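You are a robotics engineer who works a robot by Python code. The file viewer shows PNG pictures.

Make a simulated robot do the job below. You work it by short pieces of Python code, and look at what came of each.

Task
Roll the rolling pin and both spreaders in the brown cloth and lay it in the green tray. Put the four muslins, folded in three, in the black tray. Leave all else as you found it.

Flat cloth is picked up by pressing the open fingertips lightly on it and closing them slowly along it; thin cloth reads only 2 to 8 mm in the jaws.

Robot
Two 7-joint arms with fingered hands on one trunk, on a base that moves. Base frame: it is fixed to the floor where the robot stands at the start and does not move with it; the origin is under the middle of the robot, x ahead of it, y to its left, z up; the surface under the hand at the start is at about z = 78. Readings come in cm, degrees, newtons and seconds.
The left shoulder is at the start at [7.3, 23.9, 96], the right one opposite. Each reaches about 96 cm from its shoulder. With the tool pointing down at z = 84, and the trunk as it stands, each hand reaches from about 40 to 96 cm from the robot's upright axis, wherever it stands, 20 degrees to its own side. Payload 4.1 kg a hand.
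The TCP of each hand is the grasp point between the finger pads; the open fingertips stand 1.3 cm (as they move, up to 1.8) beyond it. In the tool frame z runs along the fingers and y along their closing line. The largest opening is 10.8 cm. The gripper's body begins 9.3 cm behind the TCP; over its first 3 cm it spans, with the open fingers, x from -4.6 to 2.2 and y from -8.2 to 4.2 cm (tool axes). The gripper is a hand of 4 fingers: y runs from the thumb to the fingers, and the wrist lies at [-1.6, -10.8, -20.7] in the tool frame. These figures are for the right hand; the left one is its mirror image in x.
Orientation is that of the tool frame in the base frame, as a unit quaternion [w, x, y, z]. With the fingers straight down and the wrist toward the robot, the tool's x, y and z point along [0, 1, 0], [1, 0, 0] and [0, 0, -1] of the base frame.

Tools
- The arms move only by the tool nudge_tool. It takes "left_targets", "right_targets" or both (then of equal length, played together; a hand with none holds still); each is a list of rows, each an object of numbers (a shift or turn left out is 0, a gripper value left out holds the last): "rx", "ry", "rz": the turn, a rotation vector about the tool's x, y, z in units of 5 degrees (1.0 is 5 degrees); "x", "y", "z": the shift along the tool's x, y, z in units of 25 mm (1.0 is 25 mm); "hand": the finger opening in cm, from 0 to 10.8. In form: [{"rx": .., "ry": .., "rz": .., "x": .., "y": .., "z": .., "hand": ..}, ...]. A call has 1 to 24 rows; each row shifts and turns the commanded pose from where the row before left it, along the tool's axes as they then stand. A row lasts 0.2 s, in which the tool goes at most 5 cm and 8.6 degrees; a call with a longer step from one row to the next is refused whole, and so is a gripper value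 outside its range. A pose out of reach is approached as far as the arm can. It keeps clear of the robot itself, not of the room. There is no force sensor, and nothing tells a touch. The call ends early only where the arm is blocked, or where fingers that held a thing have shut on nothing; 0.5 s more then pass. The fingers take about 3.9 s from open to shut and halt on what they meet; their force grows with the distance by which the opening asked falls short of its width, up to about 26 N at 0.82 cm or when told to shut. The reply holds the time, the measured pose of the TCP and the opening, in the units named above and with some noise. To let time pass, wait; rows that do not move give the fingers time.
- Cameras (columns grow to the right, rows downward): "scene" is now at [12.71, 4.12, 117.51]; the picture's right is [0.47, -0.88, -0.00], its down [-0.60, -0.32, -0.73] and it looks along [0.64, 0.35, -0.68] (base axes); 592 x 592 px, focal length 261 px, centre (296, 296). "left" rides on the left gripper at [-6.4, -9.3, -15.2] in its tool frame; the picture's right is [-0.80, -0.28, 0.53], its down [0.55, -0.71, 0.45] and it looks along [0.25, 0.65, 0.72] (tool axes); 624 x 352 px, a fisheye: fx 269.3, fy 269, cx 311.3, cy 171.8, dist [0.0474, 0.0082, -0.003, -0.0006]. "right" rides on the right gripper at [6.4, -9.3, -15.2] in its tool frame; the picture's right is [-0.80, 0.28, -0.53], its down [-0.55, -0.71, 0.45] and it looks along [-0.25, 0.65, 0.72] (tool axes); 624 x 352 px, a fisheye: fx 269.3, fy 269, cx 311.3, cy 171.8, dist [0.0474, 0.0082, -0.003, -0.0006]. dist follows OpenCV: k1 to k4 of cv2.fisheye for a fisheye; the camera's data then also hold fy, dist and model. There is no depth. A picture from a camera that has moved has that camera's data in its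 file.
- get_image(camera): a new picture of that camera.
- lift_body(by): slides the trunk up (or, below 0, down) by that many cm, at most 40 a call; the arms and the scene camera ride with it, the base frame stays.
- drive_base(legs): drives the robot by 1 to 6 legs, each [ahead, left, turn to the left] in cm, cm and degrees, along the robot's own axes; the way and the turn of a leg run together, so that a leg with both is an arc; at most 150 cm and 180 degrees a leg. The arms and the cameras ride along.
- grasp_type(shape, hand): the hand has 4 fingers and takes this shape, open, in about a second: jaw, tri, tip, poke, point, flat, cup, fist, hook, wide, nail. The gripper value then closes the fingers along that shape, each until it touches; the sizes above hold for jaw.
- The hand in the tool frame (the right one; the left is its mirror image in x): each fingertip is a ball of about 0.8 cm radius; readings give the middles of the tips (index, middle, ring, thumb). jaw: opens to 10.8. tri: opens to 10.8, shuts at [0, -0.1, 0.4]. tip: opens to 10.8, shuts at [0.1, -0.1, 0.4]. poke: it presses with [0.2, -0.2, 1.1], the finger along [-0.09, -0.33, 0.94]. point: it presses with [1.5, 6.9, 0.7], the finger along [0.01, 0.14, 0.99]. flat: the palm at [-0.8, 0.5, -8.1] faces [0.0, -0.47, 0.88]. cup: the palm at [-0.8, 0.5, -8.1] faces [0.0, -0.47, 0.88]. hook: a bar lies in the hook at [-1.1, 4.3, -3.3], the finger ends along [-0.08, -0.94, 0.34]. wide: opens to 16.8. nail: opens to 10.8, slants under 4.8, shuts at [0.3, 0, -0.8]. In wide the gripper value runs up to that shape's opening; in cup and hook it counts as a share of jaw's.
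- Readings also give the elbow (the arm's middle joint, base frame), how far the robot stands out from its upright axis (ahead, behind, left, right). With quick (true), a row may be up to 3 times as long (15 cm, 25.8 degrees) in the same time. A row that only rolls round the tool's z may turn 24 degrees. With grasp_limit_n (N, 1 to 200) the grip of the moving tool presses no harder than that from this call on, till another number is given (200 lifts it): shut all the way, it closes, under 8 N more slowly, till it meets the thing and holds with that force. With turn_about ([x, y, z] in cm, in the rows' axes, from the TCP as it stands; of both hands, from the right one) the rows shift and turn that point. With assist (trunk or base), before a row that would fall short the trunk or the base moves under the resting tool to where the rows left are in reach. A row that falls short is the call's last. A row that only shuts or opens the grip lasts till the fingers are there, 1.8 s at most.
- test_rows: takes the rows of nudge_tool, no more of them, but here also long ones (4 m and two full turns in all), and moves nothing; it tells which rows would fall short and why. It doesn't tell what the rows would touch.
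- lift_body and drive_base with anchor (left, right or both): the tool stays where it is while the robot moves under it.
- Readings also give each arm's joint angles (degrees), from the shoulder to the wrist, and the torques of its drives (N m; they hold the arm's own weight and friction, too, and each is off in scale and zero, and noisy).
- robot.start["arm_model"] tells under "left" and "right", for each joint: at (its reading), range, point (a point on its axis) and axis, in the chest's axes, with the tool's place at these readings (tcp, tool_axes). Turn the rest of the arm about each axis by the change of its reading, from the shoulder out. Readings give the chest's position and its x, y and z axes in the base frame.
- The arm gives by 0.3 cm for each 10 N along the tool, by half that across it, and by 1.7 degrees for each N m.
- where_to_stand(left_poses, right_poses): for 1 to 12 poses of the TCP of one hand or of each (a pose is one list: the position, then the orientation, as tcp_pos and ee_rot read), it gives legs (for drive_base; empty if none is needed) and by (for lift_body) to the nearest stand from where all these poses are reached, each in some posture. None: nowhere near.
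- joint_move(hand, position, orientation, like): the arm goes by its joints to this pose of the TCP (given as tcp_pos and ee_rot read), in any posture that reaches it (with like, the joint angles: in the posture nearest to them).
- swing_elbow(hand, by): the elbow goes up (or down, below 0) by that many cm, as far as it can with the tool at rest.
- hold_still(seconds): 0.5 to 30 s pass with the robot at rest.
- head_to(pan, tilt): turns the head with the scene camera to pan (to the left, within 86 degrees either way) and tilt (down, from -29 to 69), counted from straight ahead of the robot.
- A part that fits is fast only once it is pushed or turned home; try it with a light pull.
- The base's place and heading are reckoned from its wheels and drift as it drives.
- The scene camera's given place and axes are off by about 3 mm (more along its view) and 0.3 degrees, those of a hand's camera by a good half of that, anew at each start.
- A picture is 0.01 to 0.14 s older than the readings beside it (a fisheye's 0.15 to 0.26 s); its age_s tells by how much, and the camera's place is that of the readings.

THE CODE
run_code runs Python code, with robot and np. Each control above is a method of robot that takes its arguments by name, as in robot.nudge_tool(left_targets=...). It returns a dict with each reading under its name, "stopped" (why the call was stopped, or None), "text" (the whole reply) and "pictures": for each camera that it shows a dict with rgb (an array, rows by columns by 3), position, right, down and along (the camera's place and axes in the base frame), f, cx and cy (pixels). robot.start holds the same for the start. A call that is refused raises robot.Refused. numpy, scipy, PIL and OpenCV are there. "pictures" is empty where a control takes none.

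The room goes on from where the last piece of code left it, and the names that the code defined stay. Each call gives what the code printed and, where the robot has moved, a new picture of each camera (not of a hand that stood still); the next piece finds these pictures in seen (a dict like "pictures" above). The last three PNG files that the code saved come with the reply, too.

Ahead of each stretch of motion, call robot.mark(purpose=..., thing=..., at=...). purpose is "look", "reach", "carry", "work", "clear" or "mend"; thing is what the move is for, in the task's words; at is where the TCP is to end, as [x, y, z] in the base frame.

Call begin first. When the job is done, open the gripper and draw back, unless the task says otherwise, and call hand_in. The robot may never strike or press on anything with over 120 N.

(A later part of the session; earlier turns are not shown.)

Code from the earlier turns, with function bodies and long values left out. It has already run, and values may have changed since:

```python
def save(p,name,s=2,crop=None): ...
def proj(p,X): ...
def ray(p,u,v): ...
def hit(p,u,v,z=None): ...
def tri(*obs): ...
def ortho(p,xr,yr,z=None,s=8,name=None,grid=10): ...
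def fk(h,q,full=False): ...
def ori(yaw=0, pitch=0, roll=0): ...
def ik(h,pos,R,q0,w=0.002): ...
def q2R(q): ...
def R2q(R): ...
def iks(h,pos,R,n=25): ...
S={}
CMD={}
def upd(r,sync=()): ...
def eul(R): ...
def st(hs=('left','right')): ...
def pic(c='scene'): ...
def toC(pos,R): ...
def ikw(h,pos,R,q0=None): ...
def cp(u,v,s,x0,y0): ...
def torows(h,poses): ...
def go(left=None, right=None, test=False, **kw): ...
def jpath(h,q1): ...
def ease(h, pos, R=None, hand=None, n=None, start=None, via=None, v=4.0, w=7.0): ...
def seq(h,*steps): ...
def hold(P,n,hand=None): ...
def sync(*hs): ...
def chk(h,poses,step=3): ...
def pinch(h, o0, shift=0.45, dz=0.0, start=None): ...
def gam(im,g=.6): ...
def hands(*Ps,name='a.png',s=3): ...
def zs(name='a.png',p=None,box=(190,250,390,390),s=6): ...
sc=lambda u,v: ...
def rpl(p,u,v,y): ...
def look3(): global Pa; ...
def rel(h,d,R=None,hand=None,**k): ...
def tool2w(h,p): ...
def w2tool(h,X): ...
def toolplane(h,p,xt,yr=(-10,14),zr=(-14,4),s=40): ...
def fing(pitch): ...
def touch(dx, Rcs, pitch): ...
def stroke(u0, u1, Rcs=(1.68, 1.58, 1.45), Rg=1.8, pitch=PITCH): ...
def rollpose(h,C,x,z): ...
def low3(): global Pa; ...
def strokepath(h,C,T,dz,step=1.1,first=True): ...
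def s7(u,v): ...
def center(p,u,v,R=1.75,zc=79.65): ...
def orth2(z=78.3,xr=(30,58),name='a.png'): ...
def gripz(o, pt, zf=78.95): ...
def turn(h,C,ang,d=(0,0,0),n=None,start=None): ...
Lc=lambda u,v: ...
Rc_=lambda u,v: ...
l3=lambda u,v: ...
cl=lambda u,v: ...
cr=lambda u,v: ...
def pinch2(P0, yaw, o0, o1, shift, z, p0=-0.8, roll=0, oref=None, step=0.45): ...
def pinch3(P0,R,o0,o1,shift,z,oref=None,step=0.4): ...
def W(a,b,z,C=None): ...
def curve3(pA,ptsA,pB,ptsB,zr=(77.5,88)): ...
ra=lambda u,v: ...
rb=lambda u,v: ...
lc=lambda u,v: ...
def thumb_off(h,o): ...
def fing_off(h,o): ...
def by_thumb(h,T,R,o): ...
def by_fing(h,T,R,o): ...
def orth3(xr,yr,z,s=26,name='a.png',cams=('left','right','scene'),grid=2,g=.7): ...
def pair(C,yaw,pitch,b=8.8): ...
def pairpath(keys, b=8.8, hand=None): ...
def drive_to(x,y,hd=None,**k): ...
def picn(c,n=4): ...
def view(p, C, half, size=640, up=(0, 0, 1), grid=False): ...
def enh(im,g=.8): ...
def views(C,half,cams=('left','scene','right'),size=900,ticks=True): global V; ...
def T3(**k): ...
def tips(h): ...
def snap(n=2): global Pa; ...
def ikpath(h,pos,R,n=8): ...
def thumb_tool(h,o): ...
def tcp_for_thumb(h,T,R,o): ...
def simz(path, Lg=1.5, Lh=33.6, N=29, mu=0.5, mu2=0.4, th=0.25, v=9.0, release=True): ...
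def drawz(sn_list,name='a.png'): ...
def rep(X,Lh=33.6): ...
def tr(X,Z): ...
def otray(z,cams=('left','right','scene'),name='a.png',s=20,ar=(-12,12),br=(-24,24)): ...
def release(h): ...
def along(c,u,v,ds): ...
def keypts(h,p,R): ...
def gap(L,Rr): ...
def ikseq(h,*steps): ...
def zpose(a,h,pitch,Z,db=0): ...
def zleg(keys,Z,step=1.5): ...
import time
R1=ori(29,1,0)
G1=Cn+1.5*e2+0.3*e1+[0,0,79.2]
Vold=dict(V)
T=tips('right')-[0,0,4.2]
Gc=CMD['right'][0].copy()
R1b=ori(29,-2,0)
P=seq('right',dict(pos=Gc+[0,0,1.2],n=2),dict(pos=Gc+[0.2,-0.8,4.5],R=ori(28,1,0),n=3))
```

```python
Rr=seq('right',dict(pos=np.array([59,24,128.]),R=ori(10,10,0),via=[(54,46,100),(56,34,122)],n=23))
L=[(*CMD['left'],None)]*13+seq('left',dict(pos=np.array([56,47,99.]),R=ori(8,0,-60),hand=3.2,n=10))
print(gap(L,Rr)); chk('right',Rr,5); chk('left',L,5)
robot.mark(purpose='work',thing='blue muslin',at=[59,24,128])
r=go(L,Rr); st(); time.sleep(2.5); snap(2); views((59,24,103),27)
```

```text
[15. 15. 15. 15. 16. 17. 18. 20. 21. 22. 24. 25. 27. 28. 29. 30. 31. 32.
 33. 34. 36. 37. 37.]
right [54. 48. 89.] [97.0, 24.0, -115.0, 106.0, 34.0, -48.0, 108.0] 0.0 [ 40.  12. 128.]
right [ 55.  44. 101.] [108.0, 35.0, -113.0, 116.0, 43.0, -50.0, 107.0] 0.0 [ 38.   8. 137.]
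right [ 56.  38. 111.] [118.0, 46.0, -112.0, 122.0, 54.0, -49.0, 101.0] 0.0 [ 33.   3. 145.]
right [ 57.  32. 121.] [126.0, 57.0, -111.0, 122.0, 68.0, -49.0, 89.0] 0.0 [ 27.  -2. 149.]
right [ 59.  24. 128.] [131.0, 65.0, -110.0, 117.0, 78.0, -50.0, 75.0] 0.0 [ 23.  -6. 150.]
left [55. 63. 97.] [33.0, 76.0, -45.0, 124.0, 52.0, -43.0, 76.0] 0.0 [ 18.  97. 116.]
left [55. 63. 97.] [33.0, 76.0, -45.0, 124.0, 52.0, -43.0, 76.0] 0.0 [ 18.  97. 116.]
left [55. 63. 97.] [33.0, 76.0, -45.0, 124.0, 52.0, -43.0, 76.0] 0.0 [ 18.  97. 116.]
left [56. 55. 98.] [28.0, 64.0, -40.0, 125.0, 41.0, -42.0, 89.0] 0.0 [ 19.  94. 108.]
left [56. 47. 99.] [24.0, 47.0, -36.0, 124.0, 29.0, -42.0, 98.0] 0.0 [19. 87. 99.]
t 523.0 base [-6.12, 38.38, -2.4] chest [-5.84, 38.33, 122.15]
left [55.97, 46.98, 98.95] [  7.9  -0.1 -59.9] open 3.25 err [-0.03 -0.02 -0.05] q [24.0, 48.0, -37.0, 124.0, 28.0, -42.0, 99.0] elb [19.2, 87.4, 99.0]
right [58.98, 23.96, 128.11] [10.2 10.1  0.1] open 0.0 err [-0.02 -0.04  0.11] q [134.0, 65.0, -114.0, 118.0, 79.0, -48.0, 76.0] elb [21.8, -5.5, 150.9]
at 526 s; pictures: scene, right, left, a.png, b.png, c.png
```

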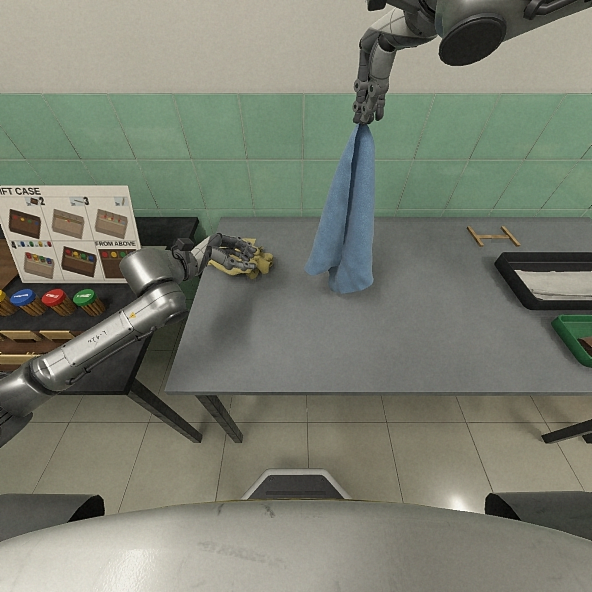

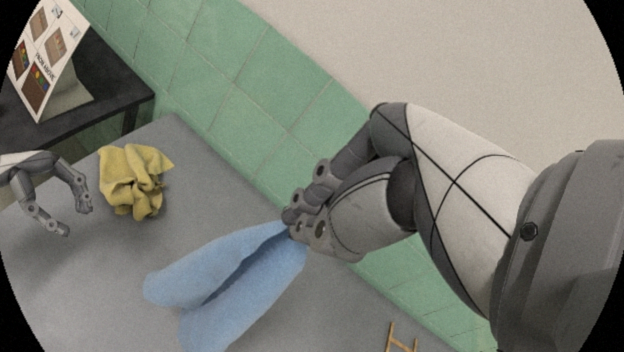

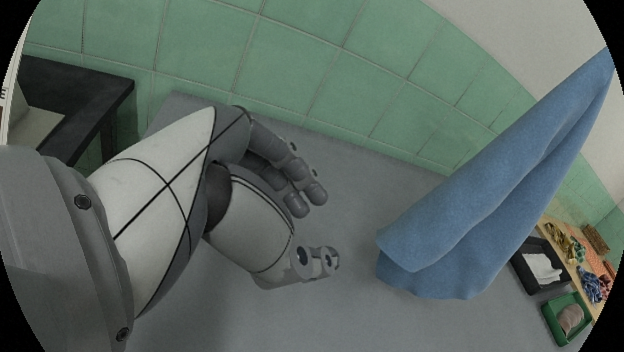

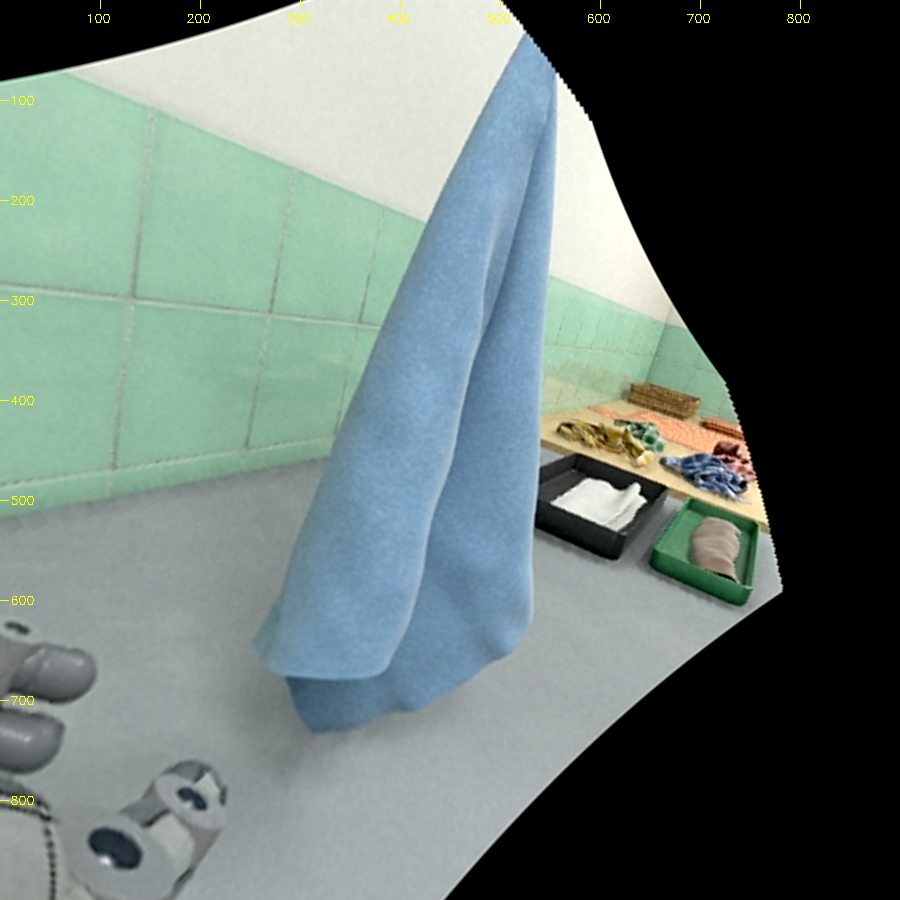

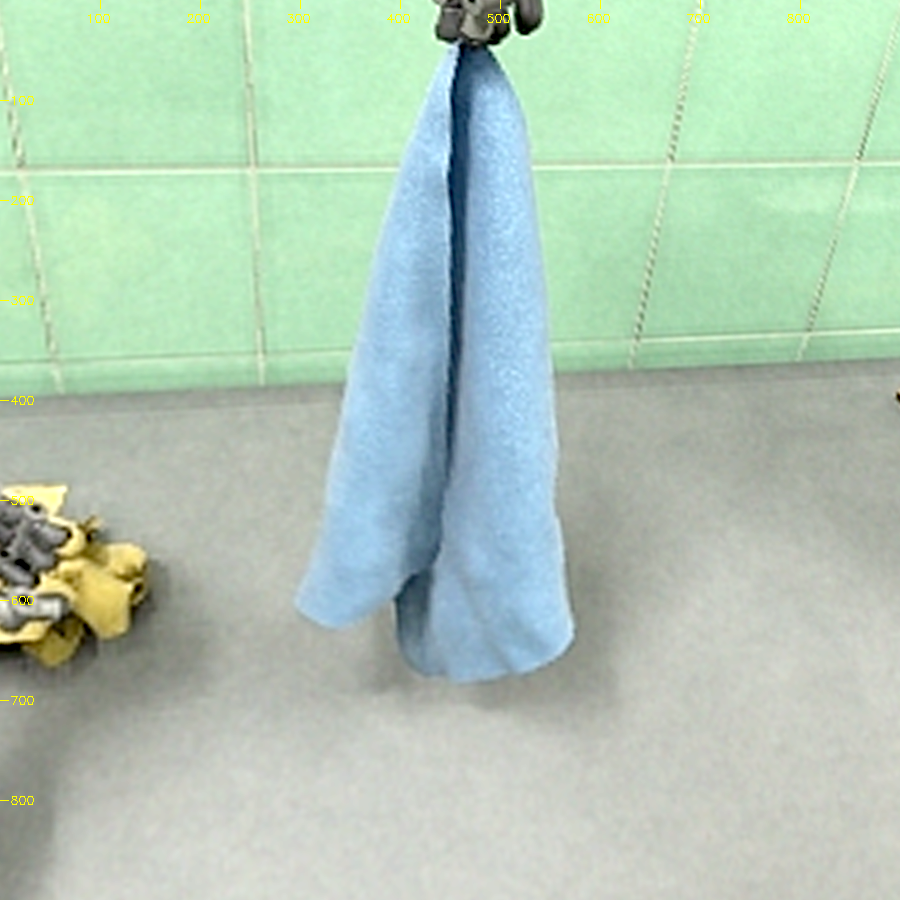

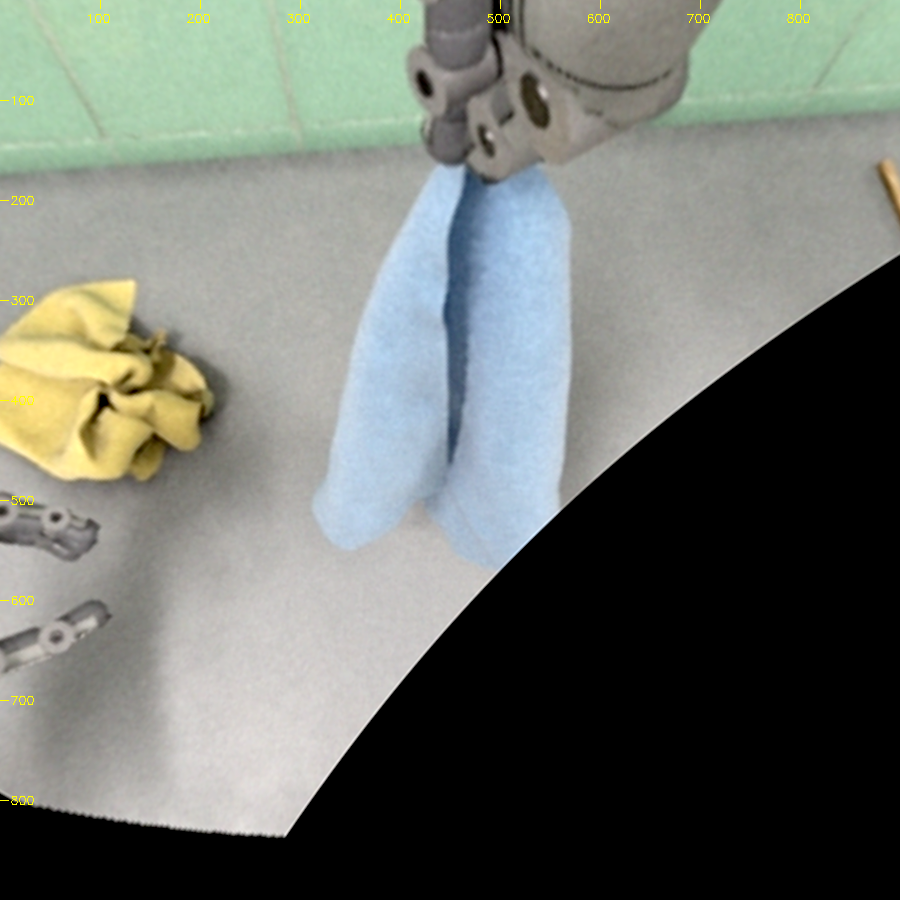

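```python
snap(4); views((58,26,93),11)
```

```text
at 529 s; pictures: a.png, b.png, c.png
```

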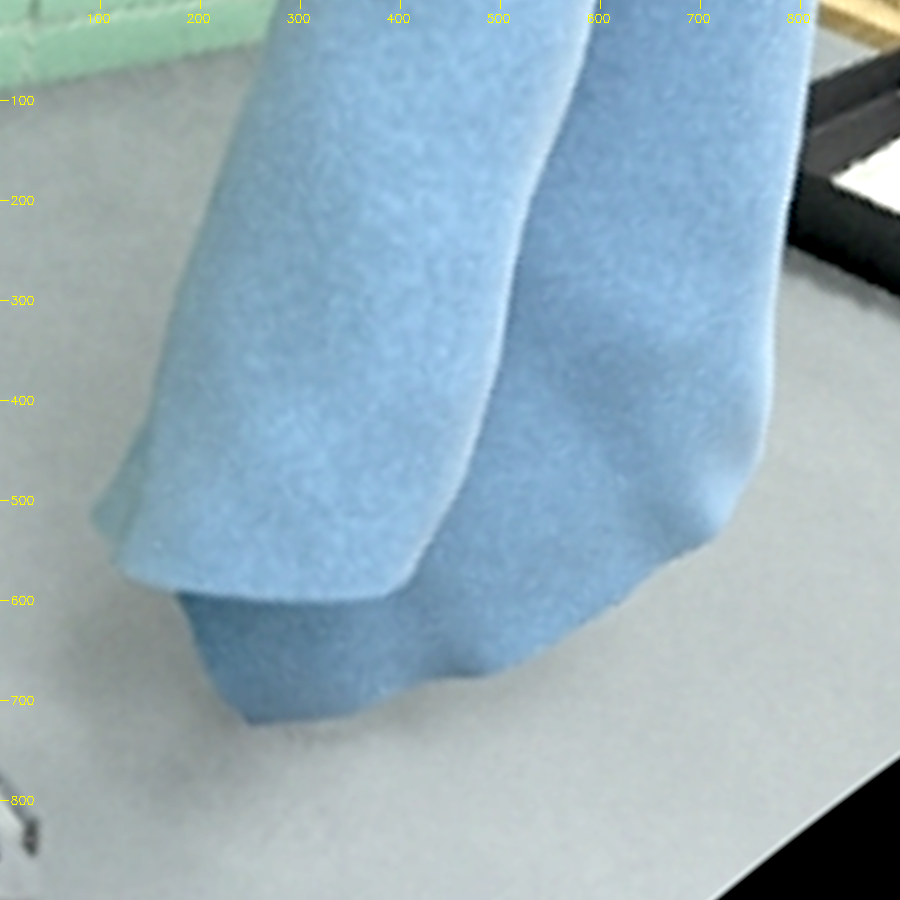

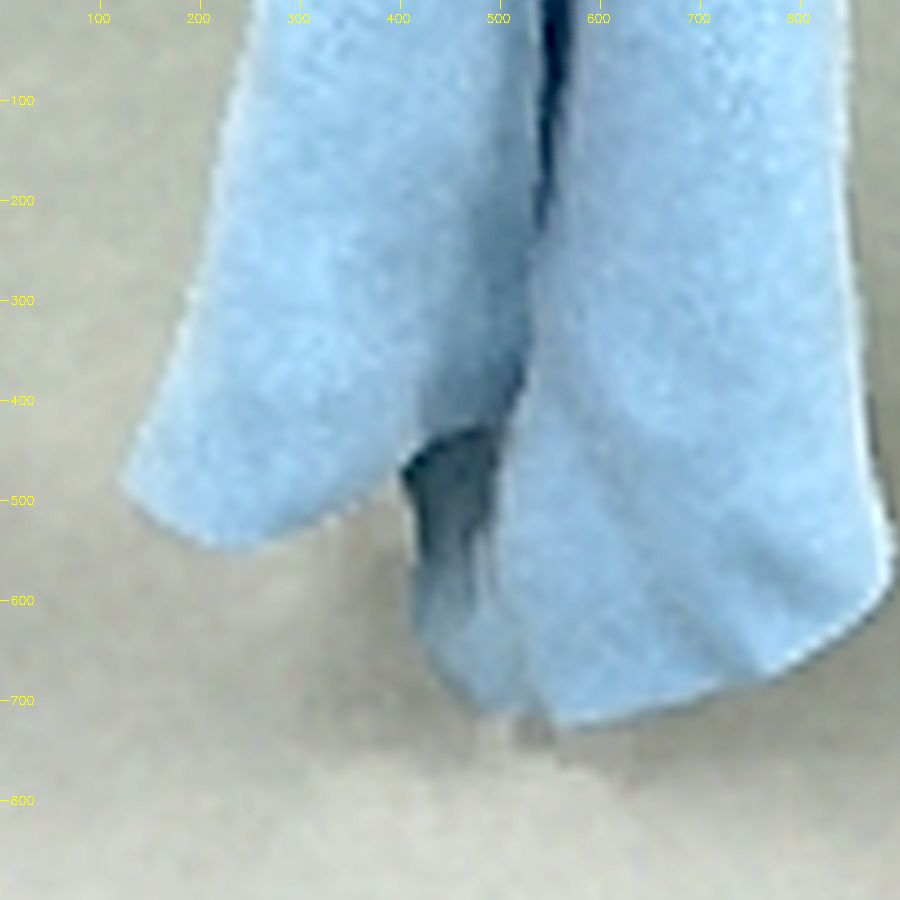

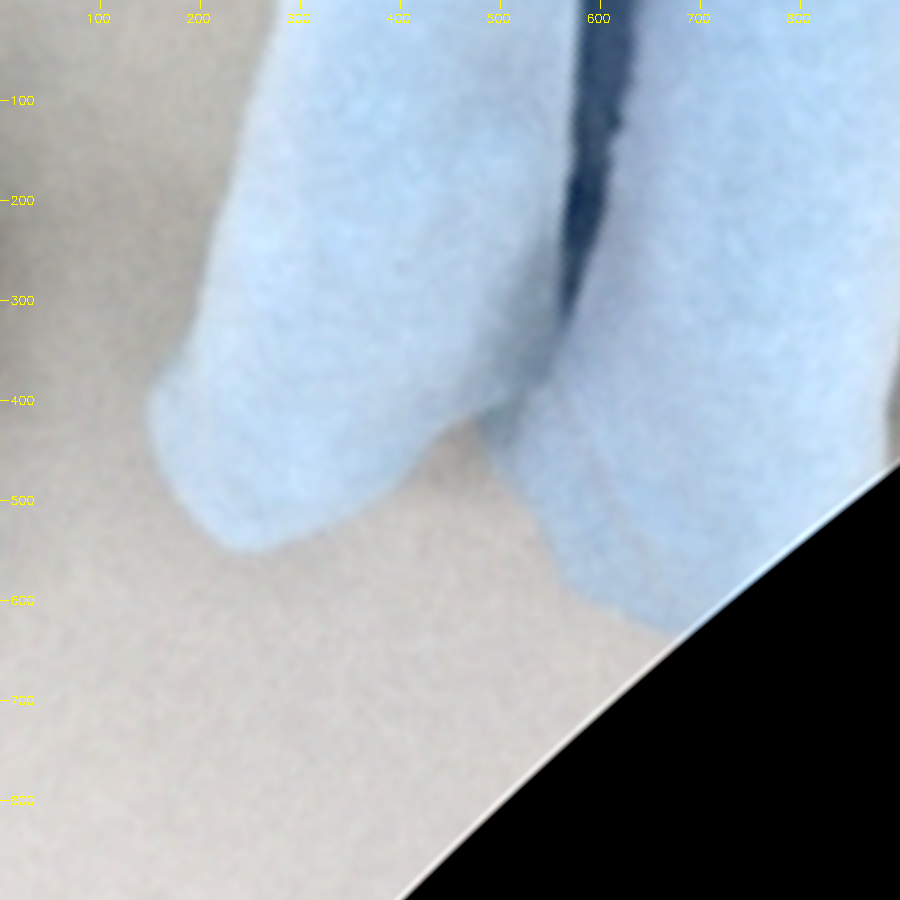

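```python
sc=[(120,485),(170,530),(230,550),(300,535),(370,495),(410,455),(450,435),(495,428)]
print(curve3(V['left'],[(90,518),(125,575),(200,595),(300,602),(390,595),(410,578)],V['scene'],sc,zr=(84,100)))
rc=[(150,400),(170,480),(240,552),(320,530),(390,490),(440,435),(500,400),(545,375)]
print(curve3(V['scene'],sc,V['right'],rc,zr=(84,100)))
sc2=[(405,470),(415,600),(440,670),(480,712),(530,708),(560,728),(650,712),(760,680),(850,620),(892,570)]
print(curve3(V['left'],[(180,597),(205,665),(250,724),(350,715),(440,680),(490,676),(600,615),(715,540),(762,450)],V['scene'],sc2,zr=(78,100)))
for c in V: print(c,V[c]['position'].round(1))
Vb=dict(V); views((58,25,112),16)
```

```text
[[69.03 25.2  84.   46.4 ]
 [66.5  26.44 84.   17.74]
 [63.09 27.65 86.06  0.78]
 [59.12 29.48 89.33  0.72]
 [55.22 33.27 94.06  0.72]
 [56.25 30.16 92.23  0.96]]
[[60.72 33.85 90.1  13.45]
 [58.06 32.86 91.01  0.67]
 [56.38 31.59 91.85  1.25]
 [56.3  29.92 92.23  0.44]
 [56.84 28.15 92.84  0.64]
 [57.39 27.11 93.52  0.72]
 [58.52 25.89 92.99  1.07]
 [59.34 24.56 92.3   0.48]]
[[65.18 25.39 83.45  1.33]
 [63.91 25.29 81.56  1.88]
 [62.28 24.66 79.89  0.73]
 [59.92 22.98 80.83  0.4 ]
 [56.35 26.05 86.59  0.6 ]
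 [55.07 26.11 87.64  0.56]
 [54.47 20.24 86.8   0.7 ]
 [52.56 18.74 89.94  0.59]
 [52.74 16.63 92.04  0.85]]
left [ 45.4  55.6 112.2]
scene [  6.9  37.9 142.7]
right [ 46.2  28.3 141.3]
at 529 s; pictures: a.png, b.png, c.png
```

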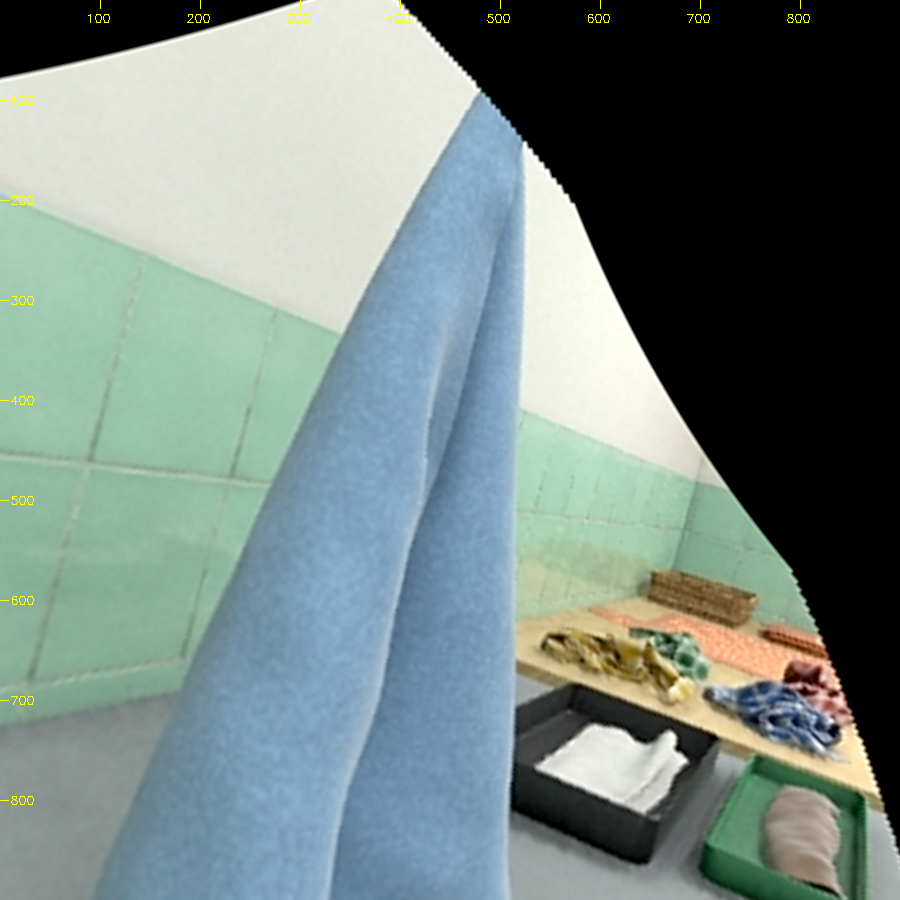

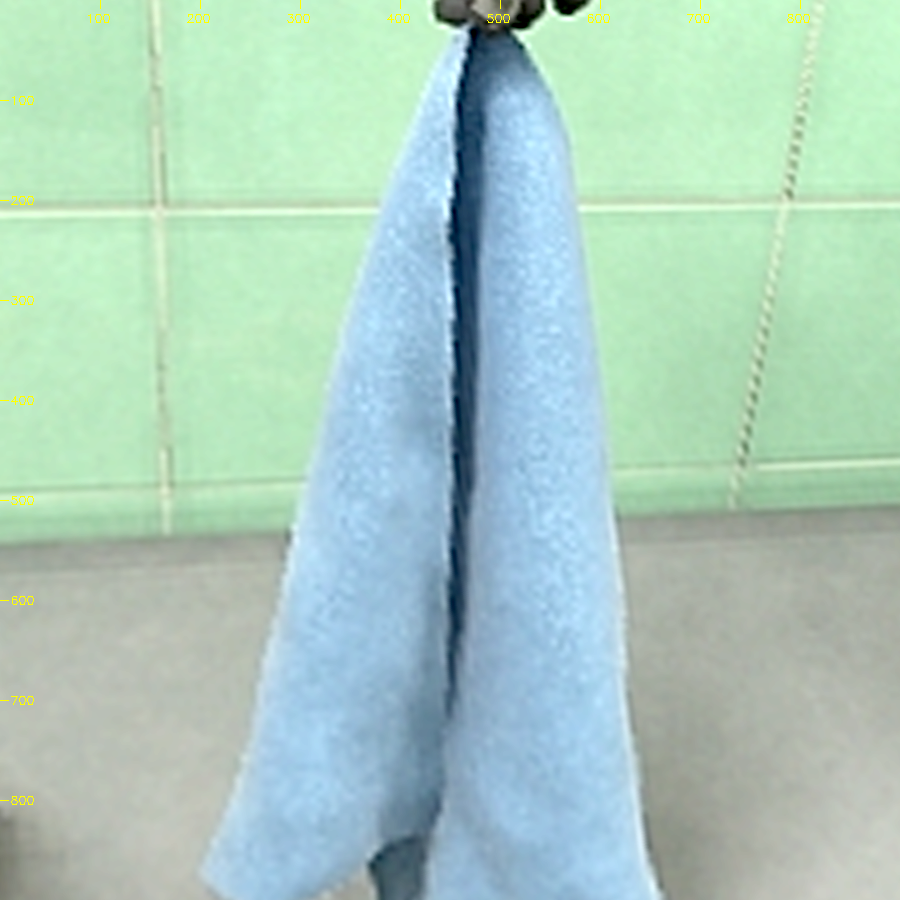

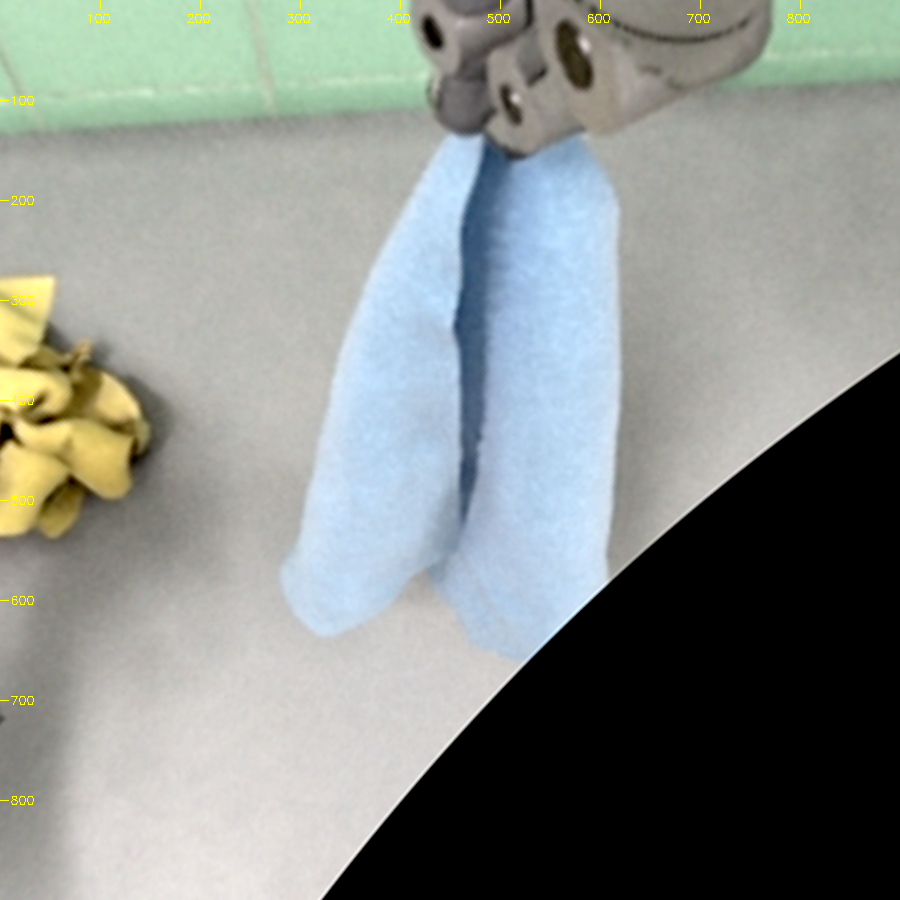

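```python
am=robot.start['arm_model']['right']
print([j['range'] for j in (am['joints'] if 'joints' in am else am) if isinstance(j,dict)] if not isinstance(am,dict) or 'joints' in am else am.keys())
for yw,pt in ((60,10),(85,10),(110,10),(130,0),(150,-20),(170,-30)):
    q=S['right_joint angles']; 
    for p,R,_ in seq('right',dict(pos=np.array([57,23,128.]),R=ori(yw,pt,0))): q,e,el=ikw('right',p,R,q)
    print(yw,pt,q.round(),e,el)
    for p in ([49,22,121],[50,20,115],[62,20,105],[50,20,93],[61,21,83.5]):
        q0=q
        for s_ in (0.33,0.66,1):
            q,e,el=ikw('right',np.array(pp if 'pp' in globals() and p!=[49,22,121] else [57,23,128.])*(1-s_)+np.array(p)*s_,ori(yw,pt,0),q)
        pp=p
        print('    ',p,q.round(),e,el)
```

```text
dict_keys(['at', 'range', 'point', 'axis', 'slides', 'tcp', 'tool_axes'])
60 10 [114.  71. -88. 103. 127. -47. -10.] 0.0 [ 24. -11. 144.]
     [49, 22, 121] [114.  81. -94. 126. 116. -36.   0.] 0.0 [ 19. -15. 142.]
     [50, 20, 115] [108.  82. -98. 127. 111. -30.  -2.] 0.0 [ 19. -16. 140.]
     [62, 20, 105] [ 93.  66. -94. 103. 117. -29. -20.] 0.0 [ 29. -11. 133.]
     [50, 20, 93] [ 71.  73. -93. 124.  61. -19.  19.] 0.0 [ 24. -17. 125.]
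     [61, 21, 83.5] [ 70.  55. -92.  96.  94. -16. -15.] 0.0 [ 31. -10. 119.]
85 10 [105.  64. -74.  86. 142. -68. -42.] 0.0 [ 29.  -9. 140.]
     [49, 22, 121] [101.  76. -77. 110. 141. -55. -38.] 0.0 [ 23. -14. 139.]
     [50, 20, 115] [ 96.  76. -80. 111. 139. -51. -44.] 0.0 [ 23. -15. 136.]
     [62, 20, 105] [ 86.  59. -79.  84. 137. -56. -58.] 0.0 [ 32.  -9. 129.]
     [50, 20, 93] [ 78.  68. -89. 111. 128. -33. -55.] 0.0 [ 27. -15. 127.]
     [61, 21, 83.5] [ 68.  48. -80.  76. 132. -46. -71.] 0.0 [ 34.  -7. 117.]
110 10 [102.  53. -68.  68. 148. -92. -63.] 0.0 [ 33.  -3. 138.]
     [49, 22, 121] [ 96.  67. -69.  96. 149. -77. -60.] 0.0 [ 28. -11. 136.]
     [50, 20, 115] [ 90.  67. -71.  96. 146. -75. -66.] 0.0 [ 28. -12. 133.]
     [62, 20, 105] [ 84.  48. -72.  64. 140. -84. -81.] 0.0 [ 36.  -3. 127.]
     [50, 20, 93] [ 73.  60. -78.  97. 136. -61. -78.] 0.0 [ 30. -12. 123.]
     [61, 21, 83.5] [ 70.  36. -74.  54. 133. -75. -95.] 0.0 [ 37.   0. 115.]
130 0 [ 106.   45.  -69.   59.  143. -108.  -78.] 0.0 [ 35.   2. 140.]
     [49, 22, 121] [100.  59. -70.  91. 145. -91. -72.] 0.0 [ 31.  -7. 138.]
     [50, 20, 115] [ 95.  60. -72.  93. 142. -88. -76.] 0.0 [ 31.  -8. 135.]
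     [62, 20, 105] [ 89.  41. -74.  59. 132. -96. -94.] 0.0 [ 38.   1. 128.]
     [50, 20, 93] [ 78.  54. -80.  96. 128. -72. -85.] 0.0 [ 33.  -8. 124.]
     [61, 21, 83.5] [  74.   31.  -78.   51.  124.  -84. -105.] 0.0 [ 38.   4. 116.]
150 -20 [ 113.   46.  -76.   73.  132. -106.  -93.] 0.0 [ 34.   3. 143.]
     [49, 22, 121] [109.  57. -78. 101. 134. -93. -83.] 0.0 [ 31.  -4. 142.]
     [50, 20, 115] [104.  59. -80. 104. 129. -88. -86.] 0.0 [ 31.  -6. 139.]
     [62, 20, 105] [  95.   44.  -84.   78.  120.  -89. -101.] 0.0 [ 37.   1. 132.]
     [50, 20, 93] [ 86.  53. -90. 109. 109. -70. -85.] 0.0 [ 34.  -6. 128.]
     [61, 21, 83.5] [  79.   35.  -90.   74.  109.  -73. -104.] 0.0 [ 38.   3. 120.]
170 -30 [ 115.   49.  -79.   84.  126. -102. -109.] 0.0 [ 32.   1. 145.]
     [49, 22, 121] [112.  59. -80. 110. 127. -91. -98.] 0.0 [ 29.  -5. 143.]
     [50, 20, 115] [107.  60. -83. 114. 121. -86. -99.] 0.0 [ 30.  -6. 141.]
     [62, 20, 105] [  97.   47.  -88.   90.  111.  -84. -113.] 0.0 [ 36.  -1. 134.]
     [50, 20, 93] [ 88.  54. -94. 118.  96. -69. -94.] 0.0 [ 34.  -6. 129.]
     [61, 21, 83.5] [  81.   38.  -95.   87.   96.  -68. -111.] 0.0 [ 38.   1. 121.]
at 529 s; pictures: none, as the robot has not moved
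```

```python
print(am['range']); print(robot.start['arm_model']['left']['range'])
```

```text
[[-66.0, 170.0], [-23.0, 147.0], [-147.0, 147.0], [2.0, 144.0], [-164.0, 164.0], [-115.0, 115.0], [-172.0, 172.0]]
[[-66.0, 170.0], [-23.0, 147.0], [-147.0, 147.0], [2.0, 144.0], [-164.0, 164.0], [-115.0, 115.0], [-172.0, 172.0]]
at 529 s; pictures: none, as the robot has not moved
```

```python
Rr=seq('right',dict(pos=np.array([57,23,129.]),R=ori(88,5,0),n=15))
chk('right',Rr,4)
robot.mark(purpose='work',thing='blue muslin',at=[57,23,129])
r=go(None,Rr); st(); time.sleep(2.6); snap(3); views((57,23,97),17)
```

```text
right [ 59.  24. 128.] [131.0, 68.0, -110.0, 115.0, 88.0, -41.0, 54.0] 0.0 [ 22.  -7. 150.]
right [ 58.  24. 128.] [120.0, 70.0, -95.0, 108.0, 112.0, -44.0, 14.0] 0.0 [ 24.  -9. 146.]
right [ 58.  23. 129.] [110.0, 67.0, -80.0, 95.0, 131.0, -59.0, -20.0] 0.0 [ 27.  -9. 142.]
right [ 57.  23. 129.] [106.0, 61.0, -73.0, 82.0, 140.0, -75.0, -41.0] 0.0 [ 30.  -7. 141.]
t 533.4 base [-6.12, 38.38, -2.4] chest [-5.79, 38.29, 122.14]
left [55.96, 46.97, 98.96] [  7.8   0.1 -59.7] open 3.25 err [-0.04 -0.03 -0.04] q [24.0, 48.0, -37.0, 124.0, 28.0, -42.0, 99.0] elb [19.2, 87.4, 99.0]
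right [56.89, 22.98, 129.0] [87.9  5.  -0.3] open 0.0 err [-0.11 -0.02  0.  ] q [110.0, 62.0, -78.0, 83.0, 143.0, -73.0, -43.0] elb [28.5, -6.7, 142.3]
at 536 s; pictures: scene, right, a.png, b.png, c.png
```

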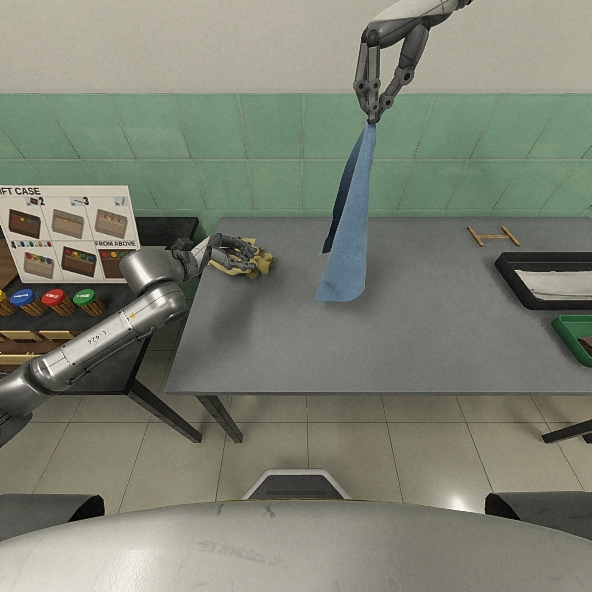

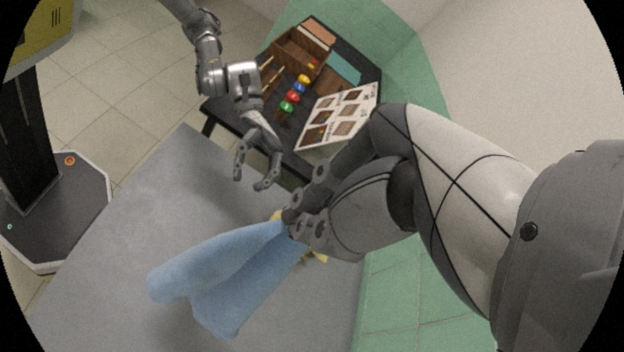

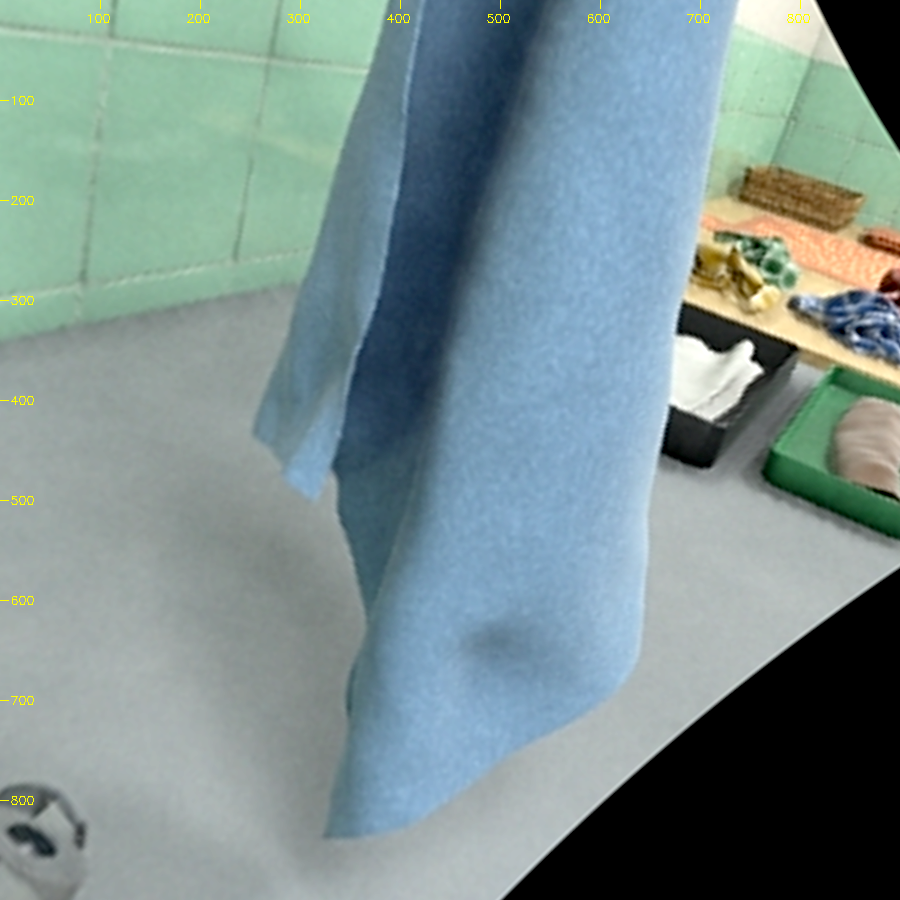

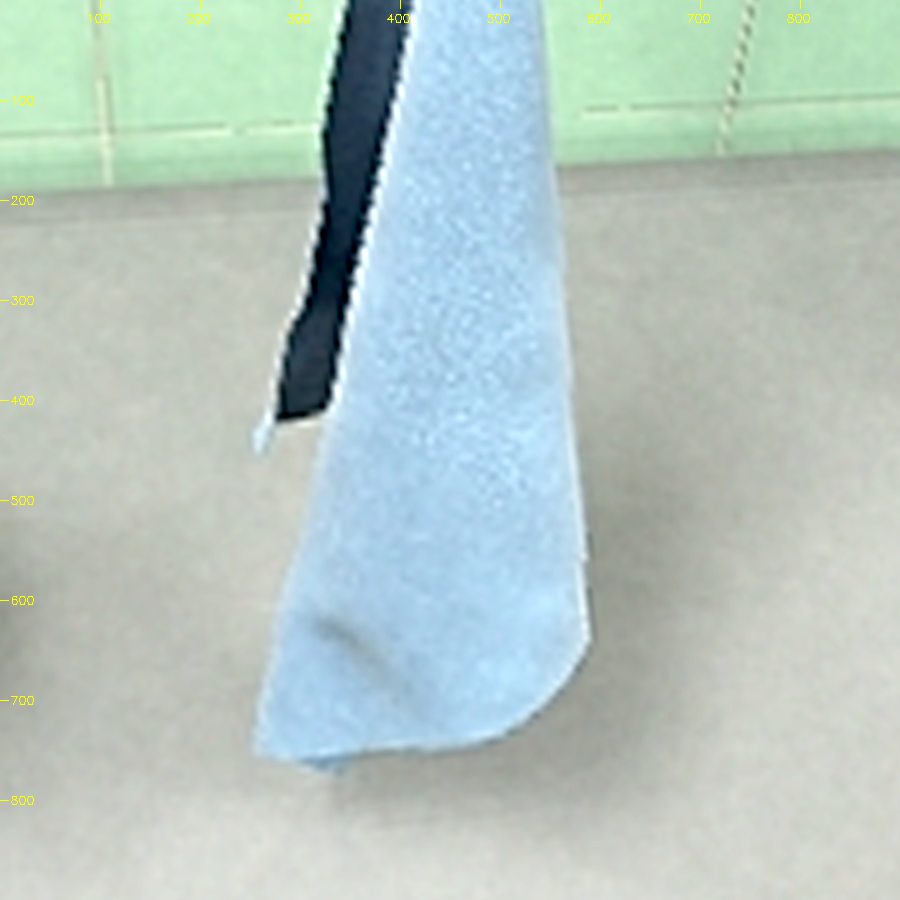

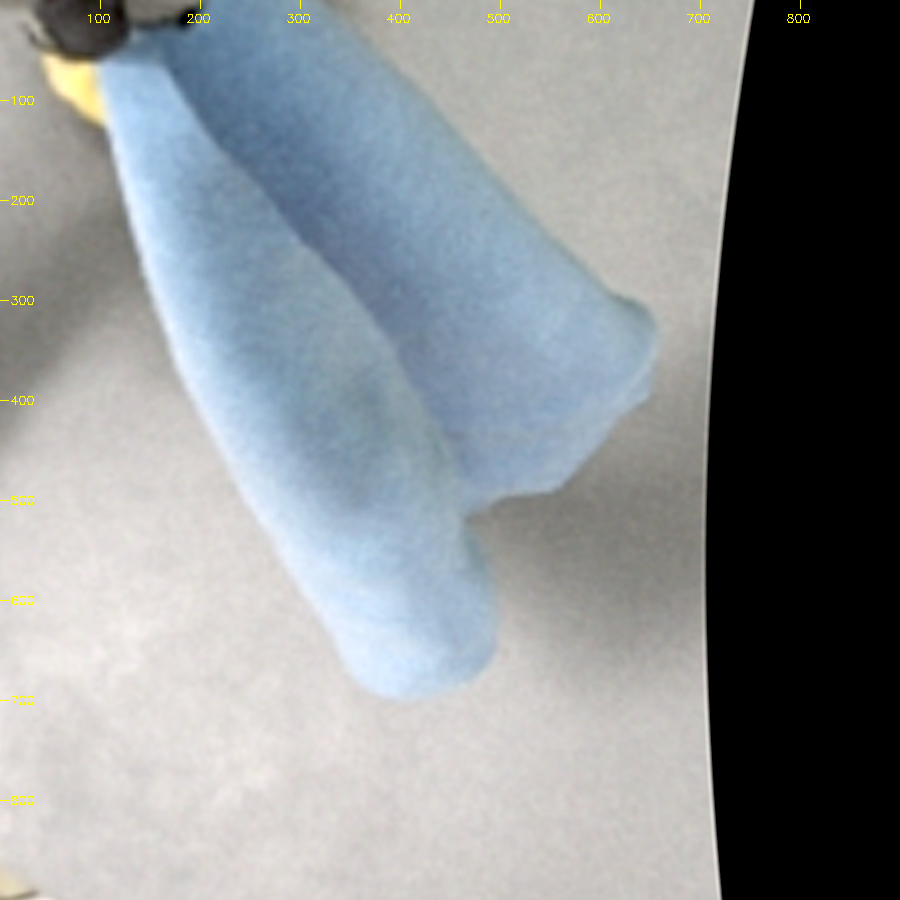

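```python
Cq=T3(l=(316,499),s=(259,452)); print('corner',Cq)
print('bottom',T3(l=(325,838),s=(335,772)))
print('fold',T3(l=(253,433),s=(276,418)))
print(curve3(V['left'],[(330,470),(345,415),(362,340),(380,290),(398,190),(408,90)],V['scene'],[(259,452),(254,435),(274,405),(285,340),(303,300),(322,200),(325,130),(345,0)],zr=(90,115)))
along('left',253,433,np.arange(34,46,2)); along('left',285,475,np.arange(34,44,2))
views(Cq[0]+[1,-1,2],7,cams=('left','scene'))
```

```text
corner (array([58.37, 30.03, 96.67]), [0.04, 0.04])
bottom (array([55.8 , 27.08, 80.54]), [0.26, 0.26])
fold (array([61.34, 28.97, 96.68]), [0.78, 0.78])
[[ 58.08  30.18  97.98   0.85]
 [ 58.46  29.31  99.52   1.66]
 [ 58.75  28.82 101.9    2.05]
 [ 58.84  28.24 103.45   3.08]
 [ 59.38  27.59 106.43   5.16]
 [ 59.94  27.38 109.29   4.48]]
34 [61.5 29.5 97.6] {'scene': [260.0, 379.0], 'right': [350.0, 276.0]}
36 [62.5 28.  96.7] {'scene': [295.0, 377.0], 'right': [399.0, 278.0]}
38 [63.4 26.4 95.8] {'scene': [329.0, 375.0], 'right': [447.0, 279.0]}
40 [64.4 24.9 95. ] {'scene': [361.0, 374.0], 'right': [494.0, 280.0]}
42 [65.3 23.4 94.1] {'scene': [392.0, 372.0], 'right': [540.0, 282.0]}
44 [66.3 21.8 93.3] {'scene': [421.0, 371.0], 'right': [584.0, 283.0]}
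34 [60.1 29.3 96.5] {'scene': [272.0, 422.0], 'right': [345.0, 318.0]}
36 [61.  27.7 95.6] {'scene': [307.0, 422.0], 'right': [393.0, 322.0]}
38 [61.9 26.2 94.7] {'scene': [341.0, 421.0], 'right': [440.0, 325.0]}
40 [62.7 24.6 93.8] {'scene': [374.0, 421.0], 'right': [485.0, 328.0]}
42 [63.6 23.1 92.8] {'scene': [405.0, 421.0], 'right': [530.0, 331.0]}
at 536 s; pictures: a.png, b.png
```

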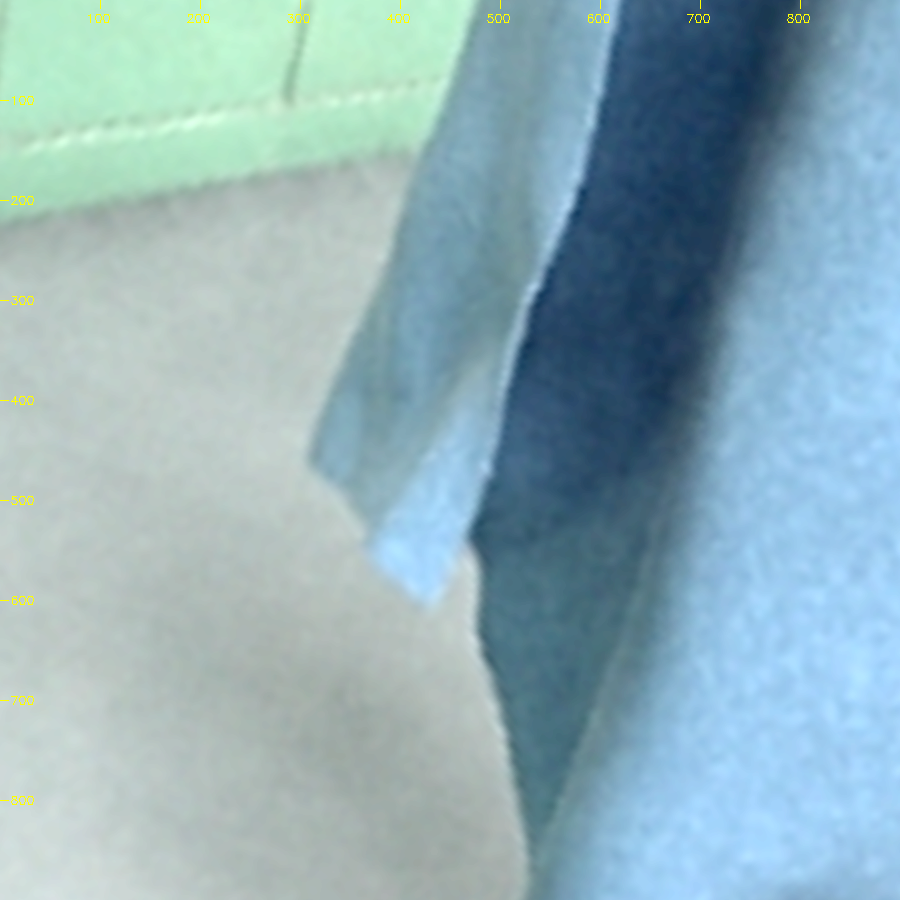

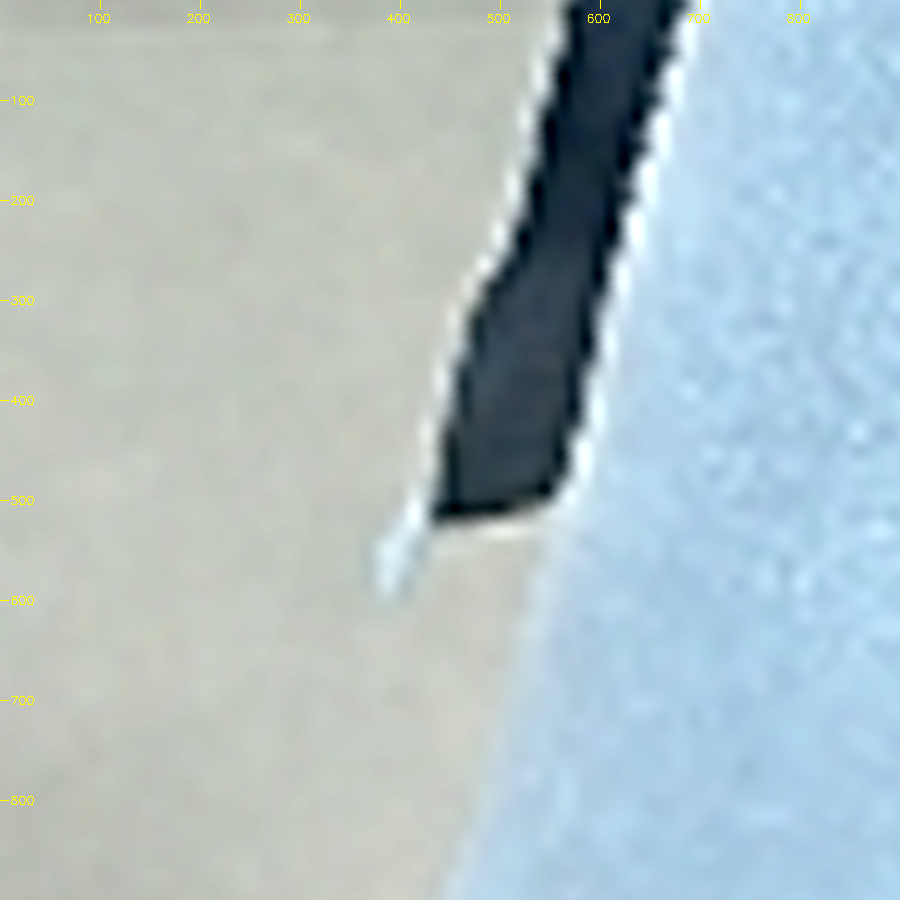

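```python
RL=ori(42,0,-72); G3=np.array([59.85,29.35,98.3])-0.3*RL[:,2]; pre=G3-5.2*RL[:,2]; print(G3,pre)
P=ikseq('left',dict(pos=pre,R=RL,hand=3.0,via=[pre-5*RL[:,2]],n=8))
robot.mark(purpose='reach',thing='blue muslin',at=G3.tolist())
r=go(P); st(['left']); print(tips('left')); snap(3); views((58.5,30,98.5),7,cams=('left','scene'))
for c in V: print(c,proj(V[c],tips('left')).round().tolist())
```

```text
[59.65908569 29.56203182 98.3927051 ] [56.34990437 33.23725001 99.99959347]
left [ 55.  38. 101.] [18.0, 18.0, -40.0, 124.0, -14.0, -62.0, 114.0] 0.0 [17. 70. 88.]
left [ 56.  33. 100.] [18.0, 4.0, -42.0, 112.0, -35.0, -64.0, 124.0] 0.0 [16. 61. 86.]
t 538.1 base [-6.12, 38.38, -2.4] chest [-5.8, 38.15, 122.1]
left [56.32, 33.07, 100.03] [ 41.9  -0.1 -72. ] open 3.02 err [-0.03 -0.17  0.03] q [20.0, 8.0, -46.0, 113.0, -35.0, -66.0, 129.0] elb [17.4, 63.5, 87.0]
[[ 58.4   34.05 100.8 ]
 [ 58.01  34.4   98.96]
 [ 57.37  35.22  97.32]
 [ 54.72  31.33  99.88]]
left [[185.0, 342.0], [167.0, 470.0], [118.0, 594.0], [442.0, 535.0]]
scene [[189.0, 351.0], [169.0, 462.0], [119.0, 572.0], [393.0, 549.0]]
at 539 s; pictures: scene, left, a.png, b.png
```

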